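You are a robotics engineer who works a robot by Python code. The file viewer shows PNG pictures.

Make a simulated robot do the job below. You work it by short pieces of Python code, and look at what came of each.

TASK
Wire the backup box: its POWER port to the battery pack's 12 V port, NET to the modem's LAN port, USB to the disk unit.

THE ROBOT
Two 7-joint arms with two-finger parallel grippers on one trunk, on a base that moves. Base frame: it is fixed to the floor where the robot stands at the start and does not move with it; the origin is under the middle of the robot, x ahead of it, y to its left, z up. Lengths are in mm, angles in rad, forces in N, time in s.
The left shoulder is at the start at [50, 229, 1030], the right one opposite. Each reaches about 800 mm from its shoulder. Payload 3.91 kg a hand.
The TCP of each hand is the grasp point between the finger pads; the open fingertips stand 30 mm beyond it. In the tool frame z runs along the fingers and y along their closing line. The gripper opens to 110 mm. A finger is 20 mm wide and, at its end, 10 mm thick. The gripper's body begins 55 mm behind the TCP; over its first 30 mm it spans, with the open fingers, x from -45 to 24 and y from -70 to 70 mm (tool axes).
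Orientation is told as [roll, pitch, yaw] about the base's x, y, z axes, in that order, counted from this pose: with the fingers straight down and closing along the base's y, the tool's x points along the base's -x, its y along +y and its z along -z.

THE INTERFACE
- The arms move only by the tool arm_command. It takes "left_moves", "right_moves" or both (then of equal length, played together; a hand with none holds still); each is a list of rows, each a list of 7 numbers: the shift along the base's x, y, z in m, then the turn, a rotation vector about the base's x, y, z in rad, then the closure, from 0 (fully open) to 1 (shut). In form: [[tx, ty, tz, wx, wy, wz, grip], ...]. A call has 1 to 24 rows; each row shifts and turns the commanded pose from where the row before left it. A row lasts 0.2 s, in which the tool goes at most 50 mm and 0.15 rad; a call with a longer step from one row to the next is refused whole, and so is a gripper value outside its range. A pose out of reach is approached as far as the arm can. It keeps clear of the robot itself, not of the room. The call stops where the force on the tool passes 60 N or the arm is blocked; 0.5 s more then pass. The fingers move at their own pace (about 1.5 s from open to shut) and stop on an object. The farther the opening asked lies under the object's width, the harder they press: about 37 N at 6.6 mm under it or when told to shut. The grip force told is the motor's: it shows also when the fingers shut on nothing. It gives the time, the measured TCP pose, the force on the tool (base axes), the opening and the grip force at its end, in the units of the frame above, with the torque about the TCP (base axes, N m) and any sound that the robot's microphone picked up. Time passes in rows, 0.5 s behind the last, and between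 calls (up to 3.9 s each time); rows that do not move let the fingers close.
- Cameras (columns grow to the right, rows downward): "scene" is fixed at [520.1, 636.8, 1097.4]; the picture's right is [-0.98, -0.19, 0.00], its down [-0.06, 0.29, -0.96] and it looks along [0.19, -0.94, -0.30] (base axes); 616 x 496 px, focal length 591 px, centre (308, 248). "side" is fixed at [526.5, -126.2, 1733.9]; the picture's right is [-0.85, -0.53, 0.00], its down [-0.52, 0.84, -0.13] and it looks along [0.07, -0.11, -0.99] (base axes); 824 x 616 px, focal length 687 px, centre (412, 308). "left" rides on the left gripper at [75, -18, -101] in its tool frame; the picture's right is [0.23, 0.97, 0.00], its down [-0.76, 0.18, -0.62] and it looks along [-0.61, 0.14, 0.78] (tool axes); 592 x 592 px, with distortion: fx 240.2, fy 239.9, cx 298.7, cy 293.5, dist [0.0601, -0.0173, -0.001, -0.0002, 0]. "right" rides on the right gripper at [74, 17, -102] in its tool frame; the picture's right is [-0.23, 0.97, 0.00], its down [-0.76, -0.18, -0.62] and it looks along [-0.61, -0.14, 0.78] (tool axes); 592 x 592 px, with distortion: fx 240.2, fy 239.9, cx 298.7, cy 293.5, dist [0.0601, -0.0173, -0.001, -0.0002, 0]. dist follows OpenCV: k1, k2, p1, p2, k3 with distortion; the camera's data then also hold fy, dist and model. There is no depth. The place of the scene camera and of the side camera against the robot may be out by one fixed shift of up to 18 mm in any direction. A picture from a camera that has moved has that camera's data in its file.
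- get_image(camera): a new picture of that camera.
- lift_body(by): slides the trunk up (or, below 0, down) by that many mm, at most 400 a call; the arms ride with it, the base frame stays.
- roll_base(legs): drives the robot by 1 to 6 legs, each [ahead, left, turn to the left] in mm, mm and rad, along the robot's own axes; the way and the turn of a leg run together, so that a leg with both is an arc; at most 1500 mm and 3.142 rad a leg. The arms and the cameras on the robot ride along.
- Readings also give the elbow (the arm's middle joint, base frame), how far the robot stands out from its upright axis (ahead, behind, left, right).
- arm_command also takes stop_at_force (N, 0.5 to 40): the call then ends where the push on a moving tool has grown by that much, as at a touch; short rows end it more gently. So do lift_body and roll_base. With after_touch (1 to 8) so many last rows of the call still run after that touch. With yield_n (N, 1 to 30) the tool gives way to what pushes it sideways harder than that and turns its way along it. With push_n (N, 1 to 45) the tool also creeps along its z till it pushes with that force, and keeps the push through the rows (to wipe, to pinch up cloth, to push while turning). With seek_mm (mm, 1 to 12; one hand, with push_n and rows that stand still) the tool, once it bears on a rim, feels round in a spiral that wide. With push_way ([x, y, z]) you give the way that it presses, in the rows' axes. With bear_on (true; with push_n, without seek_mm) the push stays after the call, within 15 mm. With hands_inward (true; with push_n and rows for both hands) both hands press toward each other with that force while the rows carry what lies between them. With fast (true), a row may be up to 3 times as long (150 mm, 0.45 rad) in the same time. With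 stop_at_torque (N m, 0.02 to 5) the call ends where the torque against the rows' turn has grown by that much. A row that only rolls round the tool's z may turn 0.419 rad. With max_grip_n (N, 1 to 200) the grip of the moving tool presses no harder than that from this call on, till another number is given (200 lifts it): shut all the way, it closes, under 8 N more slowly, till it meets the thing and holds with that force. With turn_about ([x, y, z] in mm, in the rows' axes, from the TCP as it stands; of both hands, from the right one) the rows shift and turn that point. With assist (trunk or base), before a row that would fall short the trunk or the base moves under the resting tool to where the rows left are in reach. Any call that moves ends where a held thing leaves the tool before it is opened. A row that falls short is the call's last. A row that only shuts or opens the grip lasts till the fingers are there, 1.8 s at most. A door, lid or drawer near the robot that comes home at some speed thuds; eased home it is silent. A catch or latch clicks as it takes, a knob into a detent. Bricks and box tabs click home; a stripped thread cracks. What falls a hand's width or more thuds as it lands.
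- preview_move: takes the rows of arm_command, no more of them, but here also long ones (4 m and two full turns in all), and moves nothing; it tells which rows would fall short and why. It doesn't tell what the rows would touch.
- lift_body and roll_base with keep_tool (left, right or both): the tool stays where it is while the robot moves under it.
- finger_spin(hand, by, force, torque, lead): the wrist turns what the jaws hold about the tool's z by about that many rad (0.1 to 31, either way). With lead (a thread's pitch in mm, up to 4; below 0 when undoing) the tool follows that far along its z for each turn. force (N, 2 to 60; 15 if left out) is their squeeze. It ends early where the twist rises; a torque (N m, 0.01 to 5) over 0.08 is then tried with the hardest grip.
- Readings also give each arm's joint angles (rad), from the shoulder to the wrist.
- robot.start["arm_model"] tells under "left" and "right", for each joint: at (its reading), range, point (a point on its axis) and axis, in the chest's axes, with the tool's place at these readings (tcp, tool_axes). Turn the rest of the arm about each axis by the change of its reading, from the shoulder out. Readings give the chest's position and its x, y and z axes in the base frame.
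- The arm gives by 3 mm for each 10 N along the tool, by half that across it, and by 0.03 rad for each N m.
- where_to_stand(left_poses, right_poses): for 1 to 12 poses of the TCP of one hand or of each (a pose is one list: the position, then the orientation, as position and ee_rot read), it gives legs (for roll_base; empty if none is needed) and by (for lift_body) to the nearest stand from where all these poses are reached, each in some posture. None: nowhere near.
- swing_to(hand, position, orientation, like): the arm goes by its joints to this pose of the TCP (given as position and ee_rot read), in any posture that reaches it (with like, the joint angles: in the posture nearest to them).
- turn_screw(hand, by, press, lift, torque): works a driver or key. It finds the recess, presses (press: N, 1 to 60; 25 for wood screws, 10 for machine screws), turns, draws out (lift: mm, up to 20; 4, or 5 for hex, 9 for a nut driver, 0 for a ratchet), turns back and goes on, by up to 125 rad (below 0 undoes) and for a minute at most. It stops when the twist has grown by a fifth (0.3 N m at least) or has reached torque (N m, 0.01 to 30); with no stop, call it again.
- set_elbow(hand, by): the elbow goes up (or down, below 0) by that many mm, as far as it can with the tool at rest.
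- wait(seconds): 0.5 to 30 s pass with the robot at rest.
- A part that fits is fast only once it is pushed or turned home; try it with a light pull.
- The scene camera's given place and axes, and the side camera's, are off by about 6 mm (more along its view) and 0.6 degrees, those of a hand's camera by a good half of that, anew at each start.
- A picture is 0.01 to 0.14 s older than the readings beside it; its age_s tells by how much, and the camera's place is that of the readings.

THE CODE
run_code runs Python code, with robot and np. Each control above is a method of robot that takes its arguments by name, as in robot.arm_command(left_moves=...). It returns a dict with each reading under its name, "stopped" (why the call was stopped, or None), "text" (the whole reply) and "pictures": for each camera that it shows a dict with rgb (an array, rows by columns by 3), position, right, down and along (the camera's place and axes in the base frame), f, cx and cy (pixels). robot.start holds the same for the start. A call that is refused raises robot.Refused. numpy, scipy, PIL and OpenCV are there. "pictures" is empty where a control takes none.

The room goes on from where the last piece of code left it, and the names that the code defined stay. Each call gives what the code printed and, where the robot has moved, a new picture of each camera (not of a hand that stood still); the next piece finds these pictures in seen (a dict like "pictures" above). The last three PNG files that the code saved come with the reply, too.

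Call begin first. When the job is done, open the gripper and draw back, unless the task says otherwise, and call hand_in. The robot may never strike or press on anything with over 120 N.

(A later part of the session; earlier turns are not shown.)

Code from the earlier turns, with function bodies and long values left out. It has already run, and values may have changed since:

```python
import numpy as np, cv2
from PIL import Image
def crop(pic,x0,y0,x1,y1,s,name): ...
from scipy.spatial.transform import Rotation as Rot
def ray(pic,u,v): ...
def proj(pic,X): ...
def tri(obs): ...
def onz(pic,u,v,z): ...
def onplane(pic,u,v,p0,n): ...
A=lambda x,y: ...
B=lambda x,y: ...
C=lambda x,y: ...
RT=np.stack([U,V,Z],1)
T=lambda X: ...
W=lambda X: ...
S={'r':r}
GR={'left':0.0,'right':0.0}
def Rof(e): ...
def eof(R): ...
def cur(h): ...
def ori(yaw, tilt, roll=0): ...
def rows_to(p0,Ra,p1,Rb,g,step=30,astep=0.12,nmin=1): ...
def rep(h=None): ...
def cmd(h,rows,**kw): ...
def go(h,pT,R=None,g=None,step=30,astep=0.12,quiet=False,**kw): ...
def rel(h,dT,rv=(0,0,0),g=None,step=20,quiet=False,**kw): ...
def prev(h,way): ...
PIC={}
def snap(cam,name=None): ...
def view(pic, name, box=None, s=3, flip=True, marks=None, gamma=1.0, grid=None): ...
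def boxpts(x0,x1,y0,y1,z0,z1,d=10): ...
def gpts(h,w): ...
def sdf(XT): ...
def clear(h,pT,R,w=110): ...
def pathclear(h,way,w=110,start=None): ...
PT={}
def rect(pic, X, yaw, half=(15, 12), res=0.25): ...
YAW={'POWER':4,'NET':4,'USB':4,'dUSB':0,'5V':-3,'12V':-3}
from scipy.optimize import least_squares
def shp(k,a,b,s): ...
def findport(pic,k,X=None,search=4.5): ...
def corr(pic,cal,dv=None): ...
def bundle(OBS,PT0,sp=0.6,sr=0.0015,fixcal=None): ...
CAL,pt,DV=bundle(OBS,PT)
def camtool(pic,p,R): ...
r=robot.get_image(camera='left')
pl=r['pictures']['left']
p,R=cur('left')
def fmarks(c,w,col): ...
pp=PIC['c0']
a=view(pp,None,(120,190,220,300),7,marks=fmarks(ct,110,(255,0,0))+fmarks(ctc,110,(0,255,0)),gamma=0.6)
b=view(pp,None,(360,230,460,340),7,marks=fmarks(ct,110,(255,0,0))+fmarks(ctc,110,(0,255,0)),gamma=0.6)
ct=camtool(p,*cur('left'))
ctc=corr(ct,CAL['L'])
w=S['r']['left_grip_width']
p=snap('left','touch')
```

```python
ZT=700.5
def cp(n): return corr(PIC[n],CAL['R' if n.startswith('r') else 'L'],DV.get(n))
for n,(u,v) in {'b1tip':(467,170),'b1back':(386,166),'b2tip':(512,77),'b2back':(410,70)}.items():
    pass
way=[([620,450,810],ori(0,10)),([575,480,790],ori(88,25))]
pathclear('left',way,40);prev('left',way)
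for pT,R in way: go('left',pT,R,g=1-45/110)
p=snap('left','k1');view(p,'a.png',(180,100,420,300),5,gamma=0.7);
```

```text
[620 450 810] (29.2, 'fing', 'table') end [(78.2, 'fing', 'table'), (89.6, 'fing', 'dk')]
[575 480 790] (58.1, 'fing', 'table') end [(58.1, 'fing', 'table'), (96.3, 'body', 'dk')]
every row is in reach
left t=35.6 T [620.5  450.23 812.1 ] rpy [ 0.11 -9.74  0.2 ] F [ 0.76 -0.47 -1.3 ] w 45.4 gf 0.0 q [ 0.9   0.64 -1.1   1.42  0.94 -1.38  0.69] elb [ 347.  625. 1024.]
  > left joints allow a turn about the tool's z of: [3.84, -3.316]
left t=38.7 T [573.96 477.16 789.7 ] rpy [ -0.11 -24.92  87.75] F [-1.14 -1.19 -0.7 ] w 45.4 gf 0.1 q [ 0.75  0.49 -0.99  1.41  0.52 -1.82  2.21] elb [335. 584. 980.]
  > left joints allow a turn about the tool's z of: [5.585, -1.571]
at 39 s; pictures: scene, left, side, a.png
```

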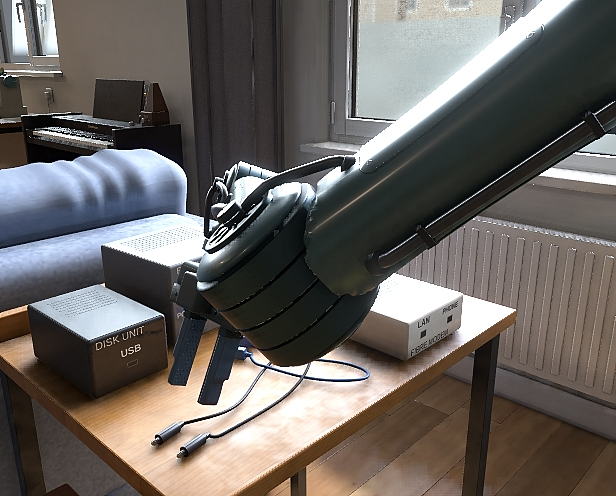

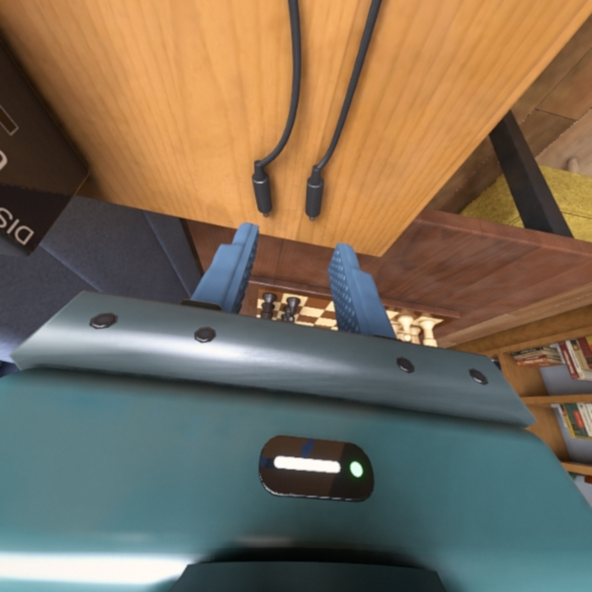

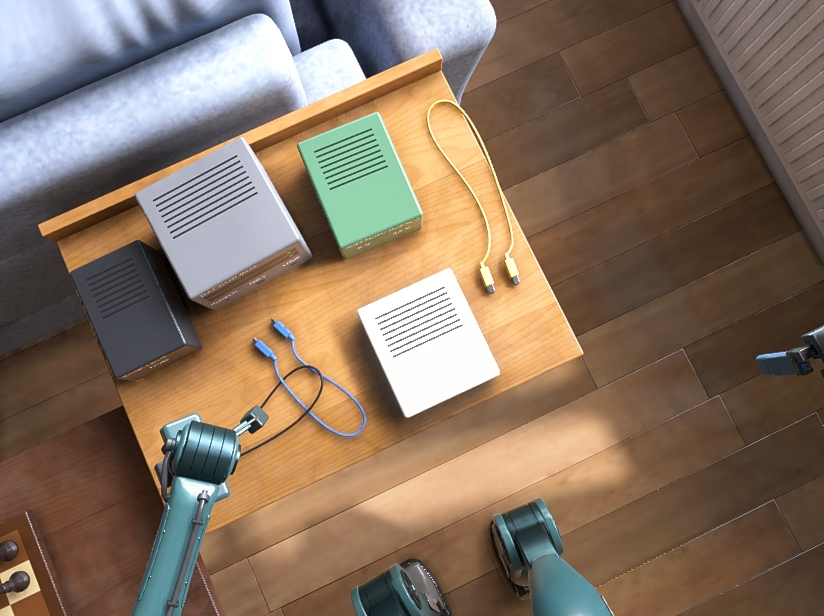

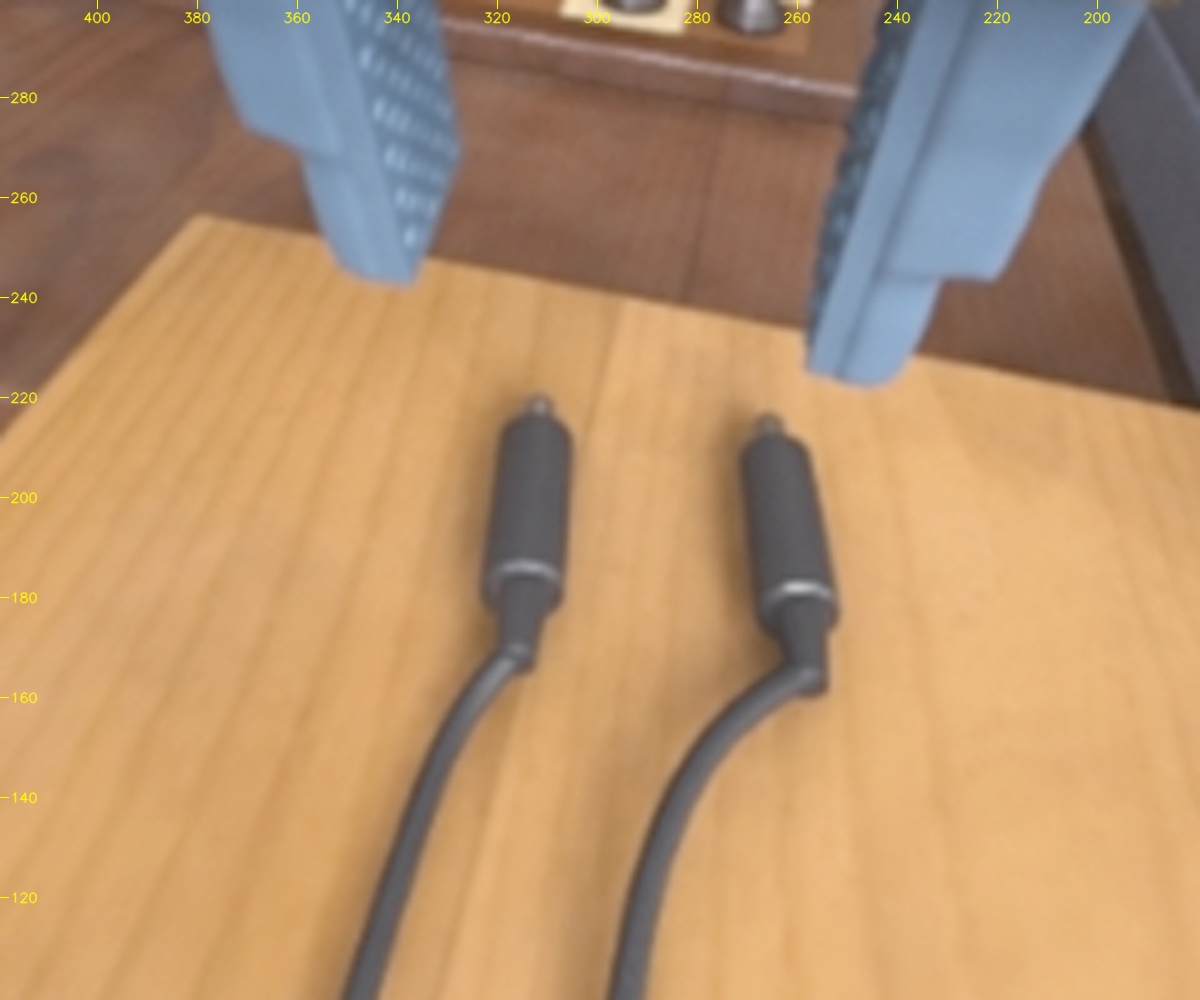

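```python
def top(pic,c,half=(40,40),z=None,res=0.1,gamma=0.7,grid=10,marks=None):
    # metric top view: up = +u, left = +v
    z=ZT+6 if z is None else z
    a=np.arange(half[0],-half[0],-res);b=np.arange(half[1],-half[1],-res)
    bb,aa=np.meshgrid(b,a);Q=np.stack([c[0]+aa,c[1]+bb,np.full_like(aa,z)],-1)
    uv=proj(pic,Q.reshape(-1,3)@RT.T).reshape(*aa.shape,2).astype(np.float32)
    im=cv2.remap(pic['rgb'],uv[...,0],uv[...,1],cv2.INTER_CUBIC);im=(255*(im/255.)**gamma).astype(np.uint8)
    ov=im.copy();m=lambda u,v:(int(round((c[1]+half[1]-v)/res)),int(round((c[0]+half[0]-u)/res)))
    for u in range(int((c[0]-half[0])//grid+1)*grid,int(c[0]+half[0]),grid):
        y=m(u,0)[1];cv2.line(ov,(0,y),(im.shape[1],y),(0,255,255),1);cv2.putText(im,str(u),(2,y-2),0,0.45,(255,255,255),1,cv2.LINE_AA);cv2.putText(ov,str(u),(2,y-2),0,0.45,(255,255,255),1,cv2.LINE_AA)
    for v in range(int((c[1]-half[1])//grid+1)*grid,int(c[1]+half[1]),grid):
        x=m(0,v)[0];cv2.line(ov,(x,0),(x,im.shape[0]),(0,255,255),1);cv2.putText(im,str(v),(x+2,12),0,0.45,(255,255,255),1,cv2.LINE_AA);cv2.putText(ov,str(v),(x+2,12),0,0.45,(255,255,255),1,cv2.LINE_AA)
    return cv2.addWeighted(im,0.7,ov,0.3,0)
Image.fromarray(np.hstack([top(cp(n),(570,505),(40,35),res=0.125) for n in ('k1','touch','f14')])).save('b.png')
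way=[([400,60,900],ori(0,25)),([420,110,780],ori(0,30)),([425,100,790],ori(25,25)),([425,130,780],ori(-25,30))]
pathclear('right',way);prev('right',way)
for i,(pT,R) in enumerate(way):
    r=go('right',pT,R)
    if r['stopped']: break
    snap('right','rm%d'%i)
Image.fromarray(np.vstack([np.hstack([view(PIC['rm%d'%(i+j)],None,(96,60,496,350),2) for i in range(2)]) for j in (0,2)])).save('a.png')
```

```text
[400  60 900] (99.0, 'body', 'table') end [(99.0, 'body', 'table'), (99.0, 'cam', 'table')]
[420 110 780] (52.2, 'fing', 'md') end [(52.2, 'fing', 'md'), (99.0, 'body', 'table')]
[425 100 790] (24.3, 'fing', 'md') end [(24.3, 'fing', 'md'), (64.4, 'fing', 'table')]
[425 130 780] (24.3, 'fing', 'md') end [(24.3, 'fing', 'md'), (53.5, 'fing', 'table')]
right hand would fall short: row 1 (row 1: joint 4 at its end (1 is at the shoulder); short by 107.0 mm and 0.14 rad; another posture of the arm reaches the last pose; with assist the robot looks for a place from which the rows are in reach)
right t=40.7 T [397.56 -48.97 942.3 ] rpy [ -0.23 -15.87  -0.66] F [ 0.05 -0.08 -0.3 ] w 110.2 gf 0.1 q [ 0.81  1.38 -1.03  2.51 -2.07  1.44 -2.03] elb [ 185. -307. 1134.]
  > right hand out of reach, approached as far as the arm can: row 8 (row 8: joint 4 at its end (1 is at the shoulder); short by 8.0 mm and 0.017 rad)
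  > right joints allow a turn about the tool's z of: [5.061, -0.873]
right t=42.8 T [420.83 110.61 780.5 ] rpy [  0.29 -30.25   0.2 ] F [ 0.28 -0.06 -1.1 ] w 110.2 gf 0.1 q [ 1.06  0.63 -1.97  2.14 -2.87  1.38 -1.3 ] elb [ 353. -176. 1043.]
  > right joints allow a turn about the tool's z of: [4.363, -2.269]
right t=44.1 T [424.14  97.59 789.2 ] rpy [ -0.11 -25.15  25.12] F [ 0.08  0.05 -0.6 ] w 110.2 gf 0.0 q [ 1.23  0.76 -2.07  2.17 -2.71  1.03 -1.74] elb [ 350. -209. 1094.]
  > right joints allow a turn about the tool's z of: [5.76, -1.745]
right t=46.1 T [426.61 131.56 780.2 ] rpy [  0.23 -29.91 -25.3 ] F [0.9  0.45 0.4 ] w 110.2 gf 0.0 q [ 1.02  0.43 -1.89  2.01 -2.7   1.65 -0.93] elb [ 371. -119. 1026.]
  > right joints allow a turn about the tool's z of: [4.189, -2.618]
at 46 s; pictures: scene, right, side, b.png, a.png
```

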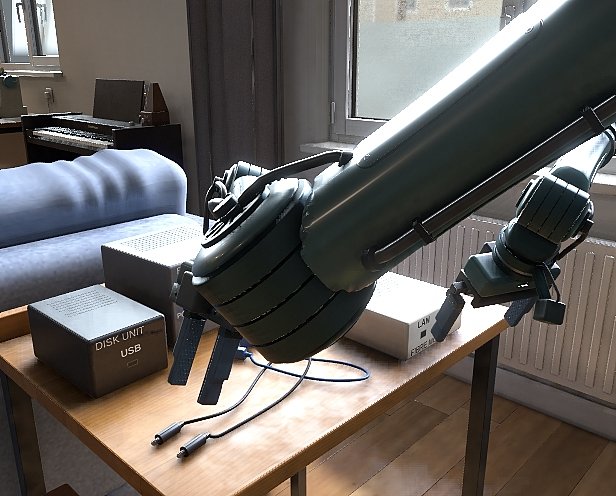

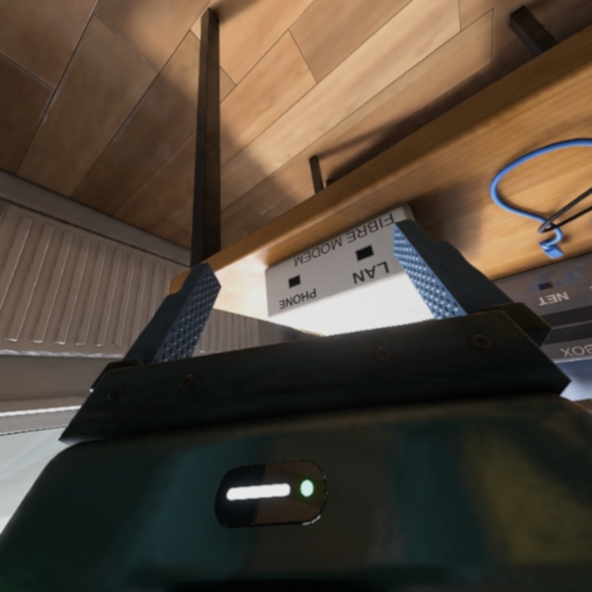

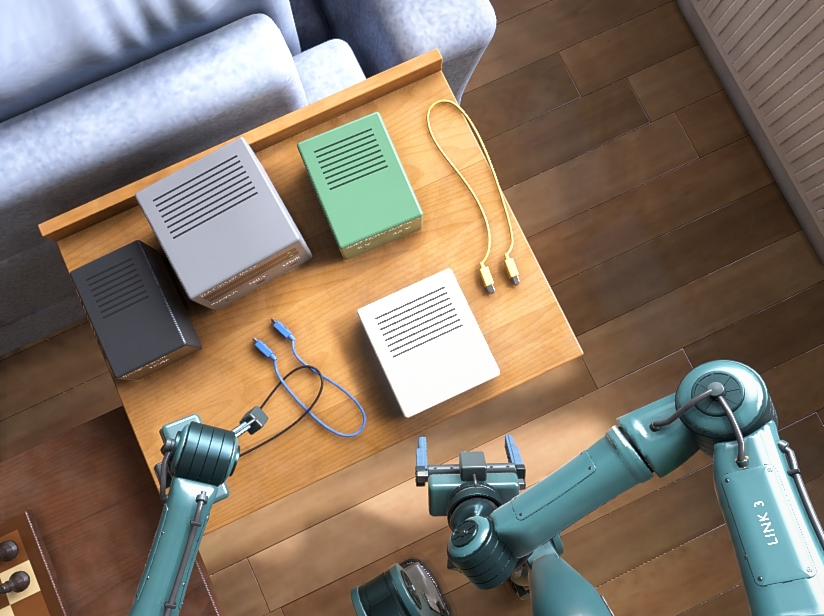

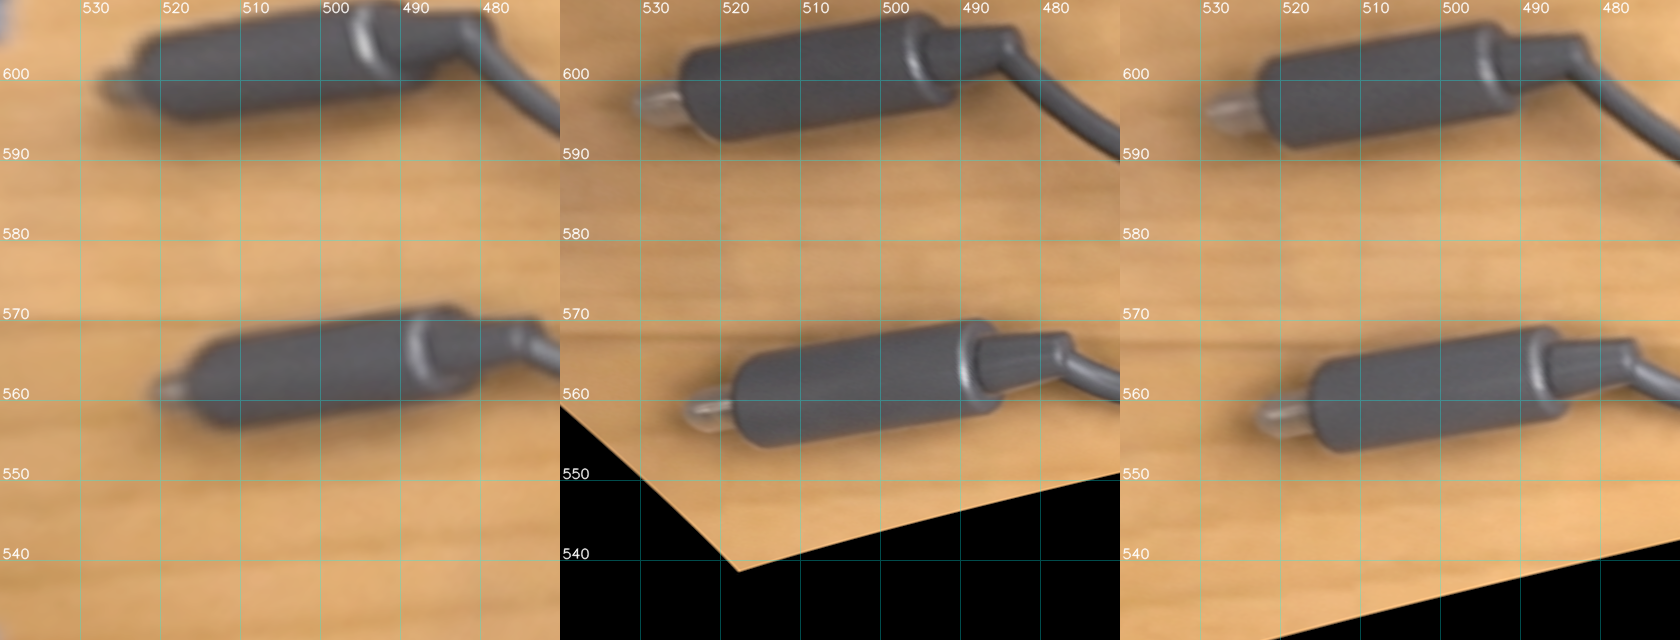

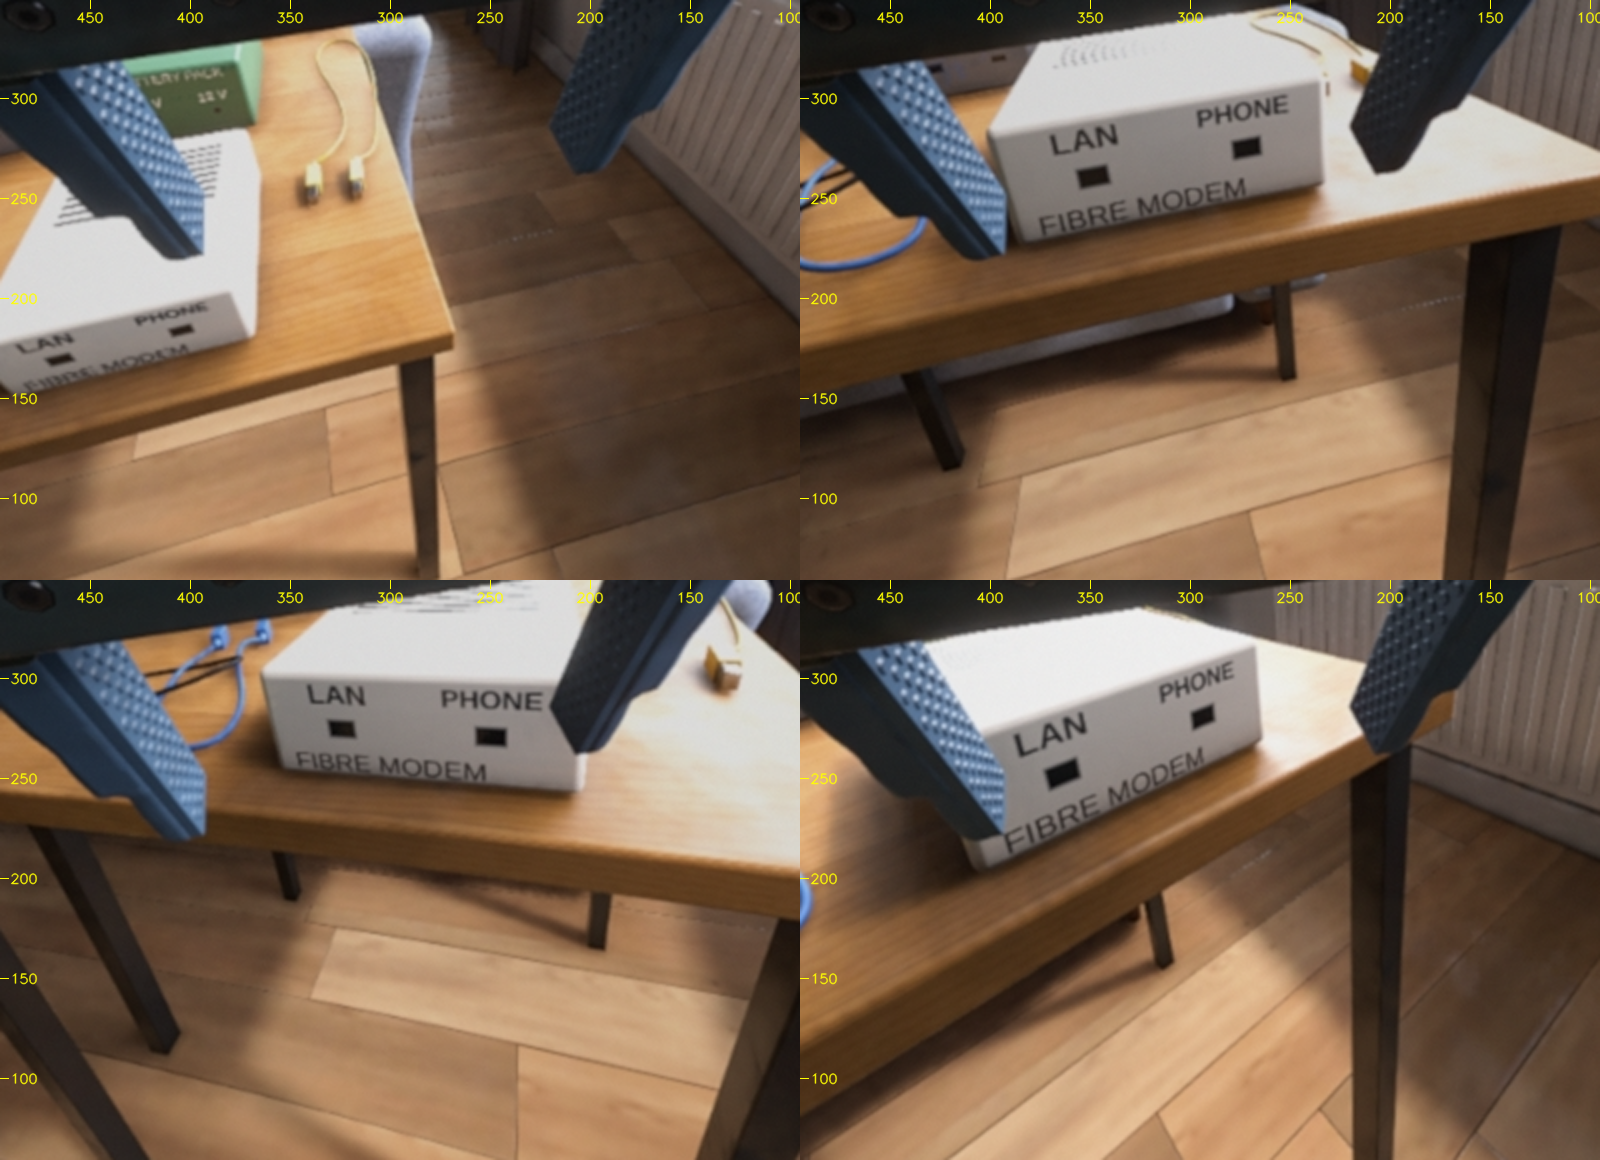

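```python
AM=robot.start['arm_model']
def fk(h,q,chest=None,full=False):
    m=AM[h];Rr=np.eye(3);t=np.zeros(3);pts=[]
    for i in range(7):
        pts.append(Rr@np.array(m['point'][i])+t)
        ax=np.array(m['axis'][i]);ax=ax/np.linalg.norm(ax);pt_=np.array(m['point'][i])
        Ri=Rot.from_rotvec(ax*(q[i]-m['at'][i])).as_matrix()
        t=t+Rr@(pt_-Ri@pt_);Rr=Rr@Ri
    p=Rr@np.array(m['tcp'])+t;R=Rr@np.array(m['tool_axes']).T
    c,A_=chest if chest is not None else (np.array(S['r']['chest position']),np.array(S['r']['chest axes']).T)
    if full: return c+A_@p,A_@R,[c+A_@x for x in pts]
    return c+A_@p,A_@R
for h in ('left','right'):
    p,R=fk(h,S['r'][h+'_joint angles']);p2,R2=cur(h);print(h,p-p2,np.degrees(Rot.from_matrix(R@R2.T).as_rotvec()))
def ik(h,pT,R,q0,chest=None,wq=2.0):
    rg=np.array(AM[h]['range']);mid=rg.mean(1);hw=(rg[:,1]-rg[:,0])/2
    def f(q):
        p,Rq=fk(h,q,chest)
        return np.concatenate([p-W(pT),300*Rot.from_matrix(Rq@R.T).as_rotvec(),wq*0.3*(q-q0),wq*((q-mid)/hw)**5])
    s=least_squares(f,np.clip(q0,rg[:,0]+1e-3,rg[:,1]-1e-3),bounds=(rg[:,0],rg[:,1]))
    return s.x,round(float(np.linalg.norm(s.fun[:6])),1)
qa=np.array(S['r']['right_joint angles']);qb=np.array([1.0,0.5,-1.2,1.5,0.7,-1.2,0.9])
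for nm,q0 in (('flip',qa),('mirror',qb)):
    q=q0.copy()
    for pT,R in [([470,150,755],ori(0,15)),([550,50,850],ori(0,20)),([720,73,755],ori(-3,0)),([745,294,755],ori(4,25)),([745,239,755],ori(4,25))]:
        q,e=ik('right',pT,R,q);print(nm,pT,q,e)
    for sg in (1,-1):
        q,e=ik('right',[630,-20,800],ori(0,25),q0)
        for y in (45,90,135,180):
            q,e=ik('right',[630,-20,800 if y<180 else 725],ori(sg*y,25),q)
        print(nm,sg,q,e)
```

```text
left [0.94 0.11 0.29] [-0.03  0.01  0.12]
right [ 0.01  0.27 -0.74] [-0.08  0.06  0.01]
flip [470, 150, 755] [ 1.15  0.45 -1.9   1.81 -2.38  1.2  -1.53] 0.0
flip [550, 50, 850] [ 1.33  0.77 -1.77  1.89 -2.21  1.16 -1.85] 0.0
flip [720, 73, 755] [ 1.18 -0.06 -1.51  0.13 -1.71  1.16 -2.89] 24.4
flip [745, 294, 755] [ 1.12 -0.4  -1.7   0.13 -1.97  0.75 -2.48] 44.0
flip [745, 239, 755] [ 1.13 -0.32 -1.67  0.13 -1.93  0.75 -2.58] 23.6
flip 1 [ 1.05  0.19 -2.57  0.03 -2.86 -1.52 -3.  ] 283.2
flip -1 [ 1.12  0.08 -1.62  0.13 -1.53  1.5   0.04] 29.1
mirror [470, 150, 755] [ 0.81  0.49 -1.49  1.81  0.59 -1.4   1.36] 0.0
mirror [550, 50, 850] [ 1.05  0.77 -1.43  1.89  0.83 -1.32  1.16] 0.0
mirror [720, 73, 755] [ 1.17 -0.07 -1.26  0.13  1.17 -1.17  0.25] 24.4
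mirror [745, 294, 755] [ 1.11 -0.4  -1.47  0.13  0.94 -0.76  0.65] 44.0
mirror [745, 239, 755] [ 1.11 -0.32 -1.45  0.13  0.99 -0.76  0.55] 23.6
mirror 1 [ 1.12  0.15 -1.59  0.29  1.57 -1.5  -3.  ] 31.1
mirror -1 [ 1.11 -0.08  1.54  0.21 -1.53 -1.5   3.  ] 29.5
at 46 s; pictures: none, as the robot has not moved
```

```python
c0=np.array(S['r']['chest position']);A0=np.array(S['r']['chest axes']).T;print(T(c0))
ql=np.array([0.97,0.33,-1.26,1.2,0.67,-1.17,0.91])
for du,dv_,dz in [(60,0,-50),(80,0,-60),(60,-40,-80)]:
    ch=(c0+W([du,dv_,dz]),A0);print('stand',du,dv_,dz)
    for h,q0,L in [('left',ql,[([600,500,725],ori(98,25)),([742,348,755],ori(4,25)),([730,73,755],ori(-3,0)),([730,73,755],ori(-3,10)),([745,239,755],ori(4,25)),([700,470,755],ori(0,15))]),
              ('right',qa,[([470,150,755],ori(0,15)),([745,294,755],ori(4,25)),([830,290,860],ori(0,20)),([820,100,820],ori(0,20))])]:
        for pT,R in L:
            q,e=ik(h,pT,R,q0,ch);print('  ',h,pT,q,e)
    q=qa.copy()
    for y in (0,45,90,135,180):
        q,e=ik('right',[630,-20,800 if y<180 else 725],ori(-y,25),q,ch)
    print('   yellow pick',q,e)
```

```text
[  82.64  226.86 1179.9 ]
stand 60 0 -50
   left [600, 500, 725] [ 0.94  0.65 -1.39  1.48  0.85 -1.69  2.58] 0.0
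   left [742, 348, 755] [ 0.99  0.37 -1.27  1.23  0.68 -1.19  0.98] 0.0
   left [730, 73, 755] [ 1.23 -0.4  -1.57  0.34  1.33 -1.21  0.73] 64.7
   left [730, 73, 755] [ 1.21 -0.4  -1.57  0.39  1.17 -1.12  0.83] 44.8
   left [745, 239, 755] [ 1.05  0.07 -1.35  0.98  0.66 -1.19  1.07] 0.0
   left [700, 470, 755] [ 0.96  0.7  -1.24  1.39  0.96 -1.21  0.7 ] 0.0
   right [470, 150, 755] [ 1.22  0.49 -1.93  2.11 -2.39  1.36 -1.35] 0.0
   right [745, 294, 755] [ 1.21 -0.22 -1.7   0.63 -2.12  0.98 -2.16] 0.0
   right [830, 290, 860] [ 1.4  -0.4  -1.56  0.15 -1.87  1.08 -2.54] 35.2
   right [820, 100, 820] [ 1.35  0.14 -1.59  0.67 -1.87  1.07 -2.54] 0.0
   yellow pick [ 1.24  0.44 -1.79  0.87 -1.39  1.5   0.4 ] 0.0
stand 80 0 -60
   left [600, 500, 725] [ 0.95  0.71 -1.41  1.59  0.88 -1.71  2.64] 0.0
   left [742, 348, 755] [ 0.99  0.43 -1.29  1.36  0.68 -1.24  1.04] 0.0
   left [730, 73, 755] [ 1.24 -0.4  -1.57  0.38  1.32 -1.25  0.77] 50.2
   left [730, 73, 755] [ 1.21 -0.4  -1.57  0.44  1.16 -1.17  0.87] 30.8
   left [745, 239, 755] [ 1.05  0.12 -1.36  1.13  0.65 -1.27  1.13] 0.0
   left [700, 470, 755] [ 0.97  0.76 -1.26  1.51  0.97 -1.24  0.77] 0.0
   right [470, 150, 755] [ 1.23  0.49 -1.95  2.18 -2.39  1.4  -1.28] 0.0
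   right [745, 294, 755] [ 1.24 -0.14 -1.73  0.84 -2.15  1.04 -2.03] 0.0
   right [830, 290, 860] [ 1.42 -0.4  -1.57  0.18 -1.87  1.13 -2.51] 18.7
   right [820, 100, 820] [ 1.37  0.24 -1.61  0.89 -1.9   1.11 -2.42] 0.0
   yellow pick [ 1.27  0.52 -1.81  1.05 -1.39  1.48  0.49] 0.0
stand 60 -40 -80
   left [600, 500, 725] [ 1.04  0.78 -1.46  1.56  0.95 -1.66  2.55] 0.0
   left [742, 348, 755] [ 1.02  0.5  -1.25  1.34  0.75 -1.22  0.94] 0.0
   left [730, 73, 755] [ 1.29 -0.4  -1.57  0.27  1.38 -1.28  0.65] 37.4
   left [730, 73, 755] [ 1.26 -0.4  -1.57  0.32  1.24 -1.19  0.74] 15.8
   left [745, 239, 755] [ 1.08  0.21 -1.32  1.16  0.7  -1.27  1.05] 0.0
   left [700, 470, 755] [ 1.    0.8  -1.22  1.43  1.04 -1.24  0.63] 0.0
   right [470, 150, 755] [ 1.31  0.35 -1.91  2.09 -2.27  1.41 -1.27] 0.0
   right [745, 294, 755] [ 1.24 -0.37 -1.65  0.44 -2.1   1.02 -2.23] 0.2
   right [830, 290, 860] [ 1.45 -0.4  -1.57  0.25 -1.87  1.12 -2.44] 49.5
   right [820, 100, 820] [ 1.39  0.06 -1.57  0.64 -1.87  1.13 -2.5 ] 0.0
   yellow pick [ 1.32  0.41 -1.84  0.97 -1.33  1.51  0.52] 0.0
at 46 s; pictures: none, as the robot has not moved
```

```python
go('right',[450,100,900],ori(-25,20),quiet=True)
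go('right',[480,20,940],ori(-25,10),quiet=True)
go('left',[520,480,920],ori(60,15),quiet=True)
S['r']=robot.roll_base(legs=[[70,0,0]]);print(S['r']['stopped'])
S['r']=robot.lift_body(by=-50);rep();print(S['r']['robot x, y, heading'],S['r']['chest position'])
way=[([660,80,850],ori(0,20)),([650,180,840],ori(20,25)),([620,-30,830],ori(-10,5)),([600,-40,790],ori(0,0))]
pathclear('right',way);prev('right',way);
```

```text
None
left t=52.6 T [594.21 480.61 871.2 ] rpy [  0.11 -15.01  59.96] F [ 0.47 -0.18 -0.1 ] w 45.4 gf 0.1 q [ 0.94  0.86 -1.04  1.97  0.97 -1.85  1.98] elb [ 390.  674. 1011.]
right t=52.6 T [550.65  18.16 892.8 ] rpy [  0.29 -10.31 -25.24] F [-0.19  1.06 -0.1 ] w 110.2 gf 0.1 q [ 1.41  0.93 -1.56  2.15 -1.9   1.53 -1.48] elb [ 397. -241. 1096.]
[249.8, 113.7, -0.57] [248.9, 109.1, 1130.2]
[660  80 850] (56.4, 'fing', 'md') end [(56.4, 'fing', 'md'), (79.9, 'fing', 'bt')]
[650 180 840] (47.4, 'fing', 'md') end [(47.4, 'fing', 'md'), (66.8, 'fing', 'bt')]
[620 -30 830] (37.3, 'fing', 'md') end [(37.3, 'fing', 'md'), (98.7, 'fing', 'table')]
[600 -40 790] (11.2, 'fing', 'md') end [(12.0, 'fing', 'md'), (59.5, 'fing', 'table')]
every row is in reach
at 53 s; pictures: scene, right, left, side
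```

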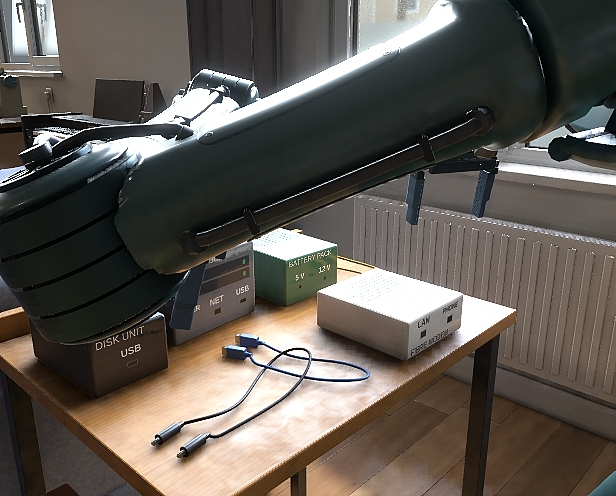

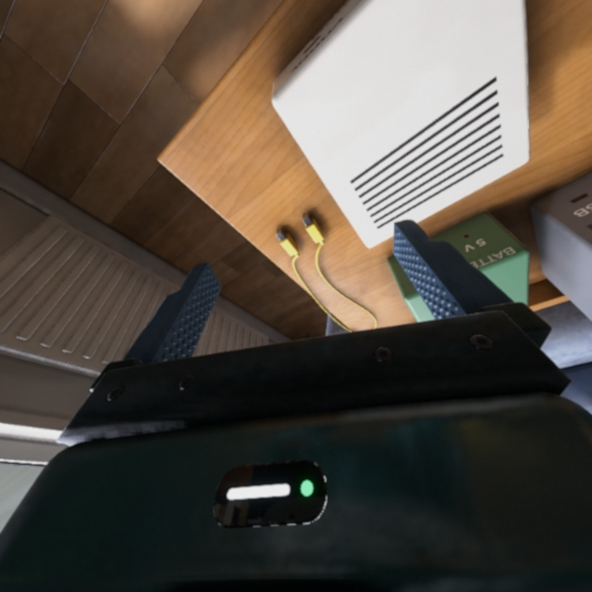

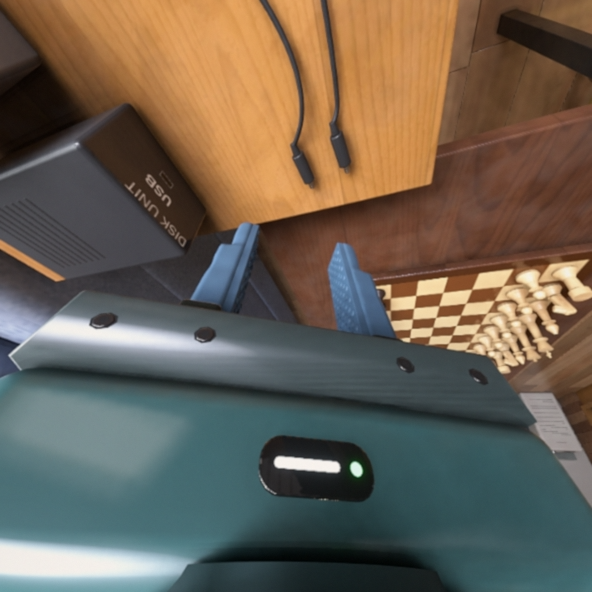

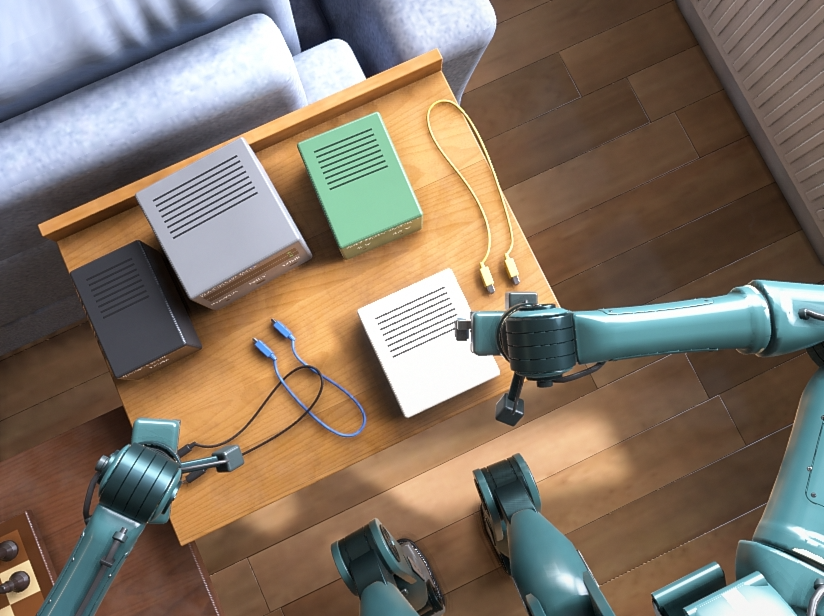

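```python
way=[([660,80,850],ori(0,20)),([660,190,840],ori(20,25)),([670,270,800],ori(10,30)),([660,150,860],ori(-20,25,-12)),([620,-40,860],ori(0,20))]
pathclear('right',way)
for i,(pT,R) in enumerate(way):
    r=go('right',pT,R,quiet=True)
    if r['stopped']: break
    snap('right','rc%d'%i)
rep('right')
way=[([660,-55,790],ori(0,40)),([665,-55,768],ori(0,48))]
pathclear('right',way,70);pr=prev('right',way)
if 'every row' in pr['text']:
    for i,(pT,R) in enumerate(way):
        r=go('right',pT,R,g=1-70/110,quiet=True)
        if r['stopped']: break
        snap('right','ry%d'%i)
    rep('right')
    view(PIC['ry1'],'a.png',(230,90,430,260),6,gamma=0.9);
```

```text
[660  80 850] (56.4, 'fing', 'md') end [(56.4, 'fing', 'md'), (79.9, 'fing', 'bt')]
[660 190 840] (50.2, 'fing', 'md') end [(50.2, 'fing', 'md'), (58.5, 'fing', 'bt')]
[670 270 800] (29.0, 'fing', 'md') end [(34.1, 'fing', 'md'), (66.3, 'fing', 'bt')]
[660 150 860] (25.0, 'fing', 'md') end [(59.0, 'fing', 'md'), (72.5, 'fing', 'bt')]
[620 -40 860] (56.2, 'fing', 'md') end [(67.4, 'fing', 'md'), (99.0, 'body', 'table')]
right t=59.8 T [620.32 -40.31 858.8 ] rpy [ -0.06 -20.     0.03] F [-0.45 -0.04 -0.3 ] w 110.2 gf 0.1 q [ 1.34  1.05 -1.6   1.98 -2.07  1.21 -2.13] elb [ 364. -266. 1093.]
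  > right joints allow a turn about the tool's z of: [5.934, -0.873]
[660 -55 790] (44.9, 'fing', 'md') end [(45.1, 'fing', 'md'), (59.0, 'body', 'md')]
[665 -55 768] (33.3, 'body', 'md') end [(33.3, 'body', 'md'), (40.0, 'fing', 'table')]
right hand would fall short: row 2 (row 2: joint 5 at its end (1 is at the shoulder); short by 10.0 mm and 0.07 rad; another posture of the arm reaches the last pose; with assist the robot looks for a place from which the rows are in reach)
at 60 s; pictures: scene, right, side
```

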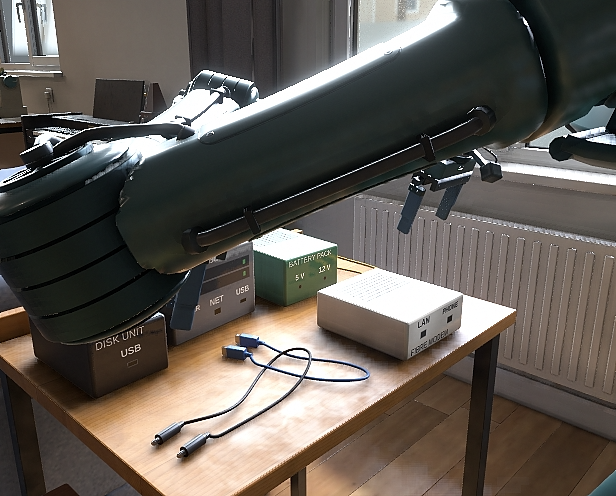

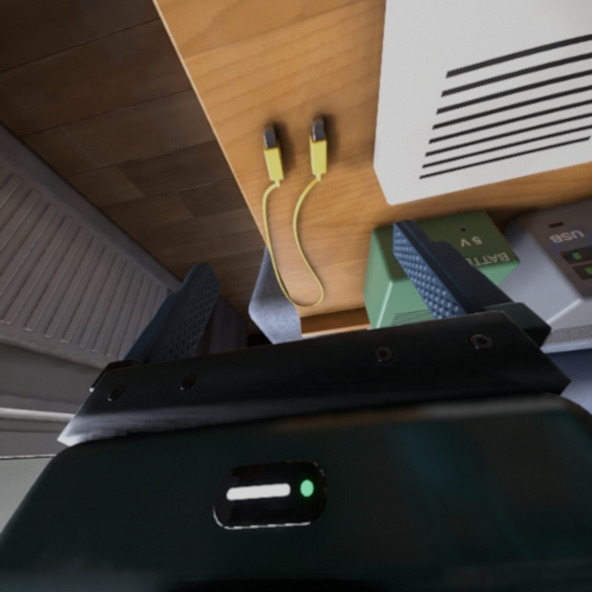

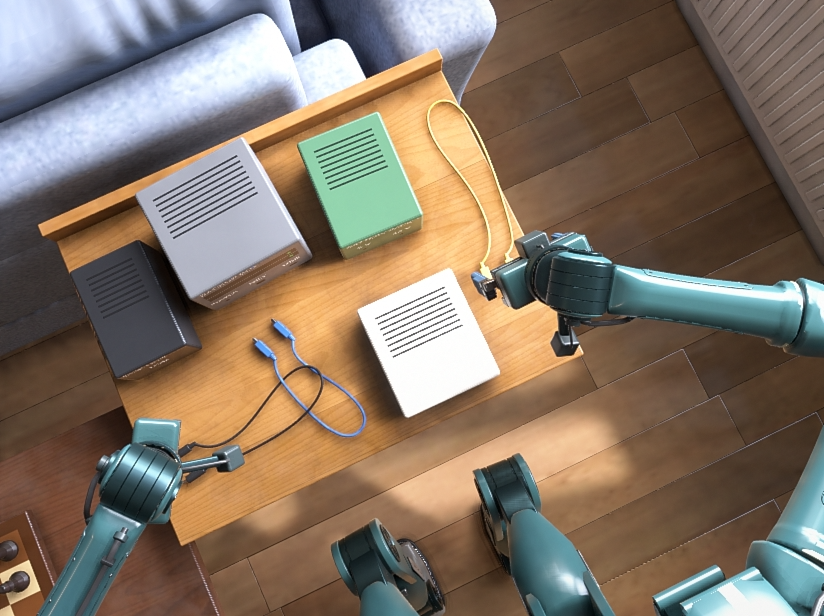

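```python
go('right',[500,-220,960],ori(0,10))
q,e=ik('right',[500,-220,960],ori(0,10),np.array([1.2,1.3,-1.3,2.0,1.2,-1.3,0.6]));print(q,e)
try:
    S['r']=robot.swing_to(hand='right',position=[float(a) for a in W([500,-220,960])],orientation=[float(a) for a in eof(ori(0,10))],like=[float(a) for a in q]);rep('right')
except robot.Refused as ex: print('refused',ex)
```

```text
right t=61.8 T [ 501.7  -221.85  959.8 ] rpy [ -0.06 -10.03  -0.26] F [0.18 0.47 0.4 ] w 110.2 gf 0.0 q [ 1.47  1.68 -1.42  2.08 -1.6   1.45 -2.75] elb [ 185. -314. 1135.]
  > right joints allow a turn about the tool's z of: [5.76, -0.175]
[ 1.19  1.69 -1.16  2.08  1.56 -1.41  0.39] 0.0
right t=67.2 T [ 499.64 -220.07  960.1 ] rpy [ 0.11 -9.85  0.03] F [1.21 0.52 0.2 ] w 110.2 gf 0.1 q [ 1.32  1.69 -1.29  2.08  1.55 -1.43  0.39] elb [ 184. -314. 1142.]
at 67 s; pictures: scene, right, side
```

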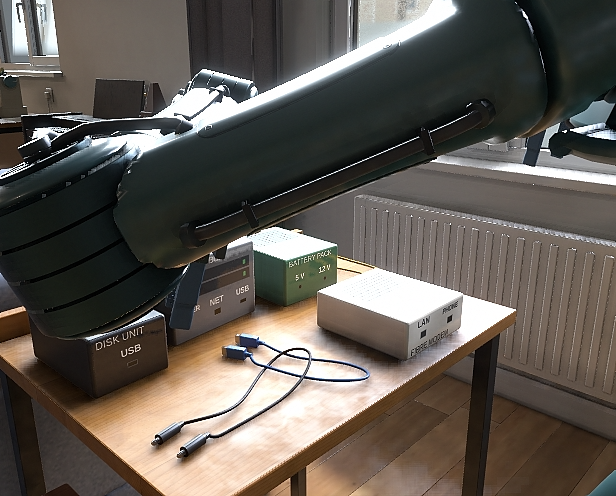

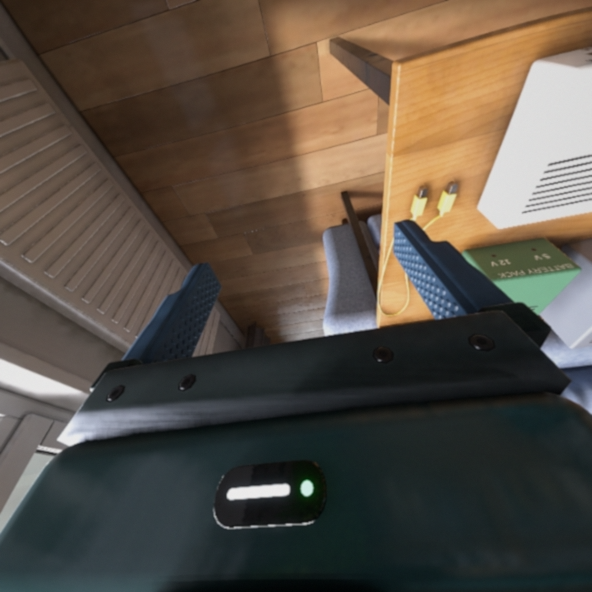

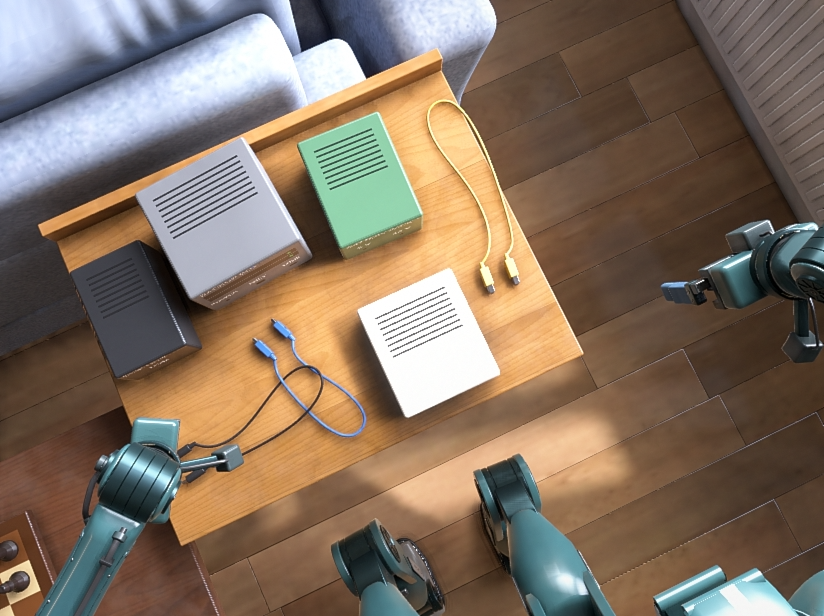

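```python
def run(h,way,w=None,g=None,names=None,minc=8,**kw):
    pathclear(h,way,w if w is not None else S['r'][h+'_grip_width']);pr=prev(h,way)
    if 'every row' not in pr['text']: return False
    for i,(pT,R) in enumerate(way):
        r=go(h,pT,R,g=g,quiet=True,**kw)
        if r['stopped']: return False
        if names and names[i]: snap(h,names[i])
    rep(h);return True
if run('right',[([620,-70,860],ori(0,25)),([660,-55,790],ori(0,40)),([665,-55,762],ori(0,50))],w=70,g=1-70/110,names=[None,'ry0','ry1']):
    view(PIC['ry1'],'a.png',(230,90,430,260),6,gamma=0.9);
X,e=tri([(PIC['rm1'],348.5,261),(PIC['rm2'],324,274.5),(PIC['rm3'],364,252.5)]);PT['LAN']=X;print(T(X),e)
X,e=tri([(PIC['rm1'],272,275.5),(PIC['rm2'],249.5,270.5),(PIC['rm3'],294,281)]);PT['PHONE']=X;print(T(X),e)
YAW['LAN']=YAW['PHONE']=-1
rn=['rm0','rm1','rm2','rm3','rc0','rc1','rc2','rc3','rc4']
Image.fromarray(np.vstack([np.hstack([cv2.putText((255*(rect(PIC[n],PT[k],YAW[k])[0]/255.)**0.6).astype(np.uint8),n+k,(2,12),0,0.4,(255,255,0)) for n in rn]) for k in PT])).save('b.png')
```

```text
[620 -70 860] (90.8, 'fing', 'md') end [(90.8, 'fing', 'md'), (99.0, 'body', 'table')]
[660 -55 790] (45.1, 'fing', 'md') end [(45.1, 'fing', 'md'), (59.0, 'body', 'md')]
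[665 -55 762] (27.8, 'body', 'md') end [(27.8, 'body', 'md'), (34.6, 'fing', 'table')]
every row is in reach
right t=71.1 T [666.11 -56.03 764.  ] rpy [  0.11 -49.96  -0.26] F [-0.35  0.37  0.  ] w 70.1 gf 0.1 q [ 0.81  1.   -1.42  1.82  0.08 -0.81  1.43] elb [ 330. -256. 1004.]
  > right joints allow a turn about the tool's z of: [3.142, -5.236]
[504.96 147.36 729.39] [1.02, 0.51, 1.33]
[502.9   76.4  729.48] [0.97, 0.37, 0.95]
at 71 s; pictures: scene, right, side, a.png, b.png
```

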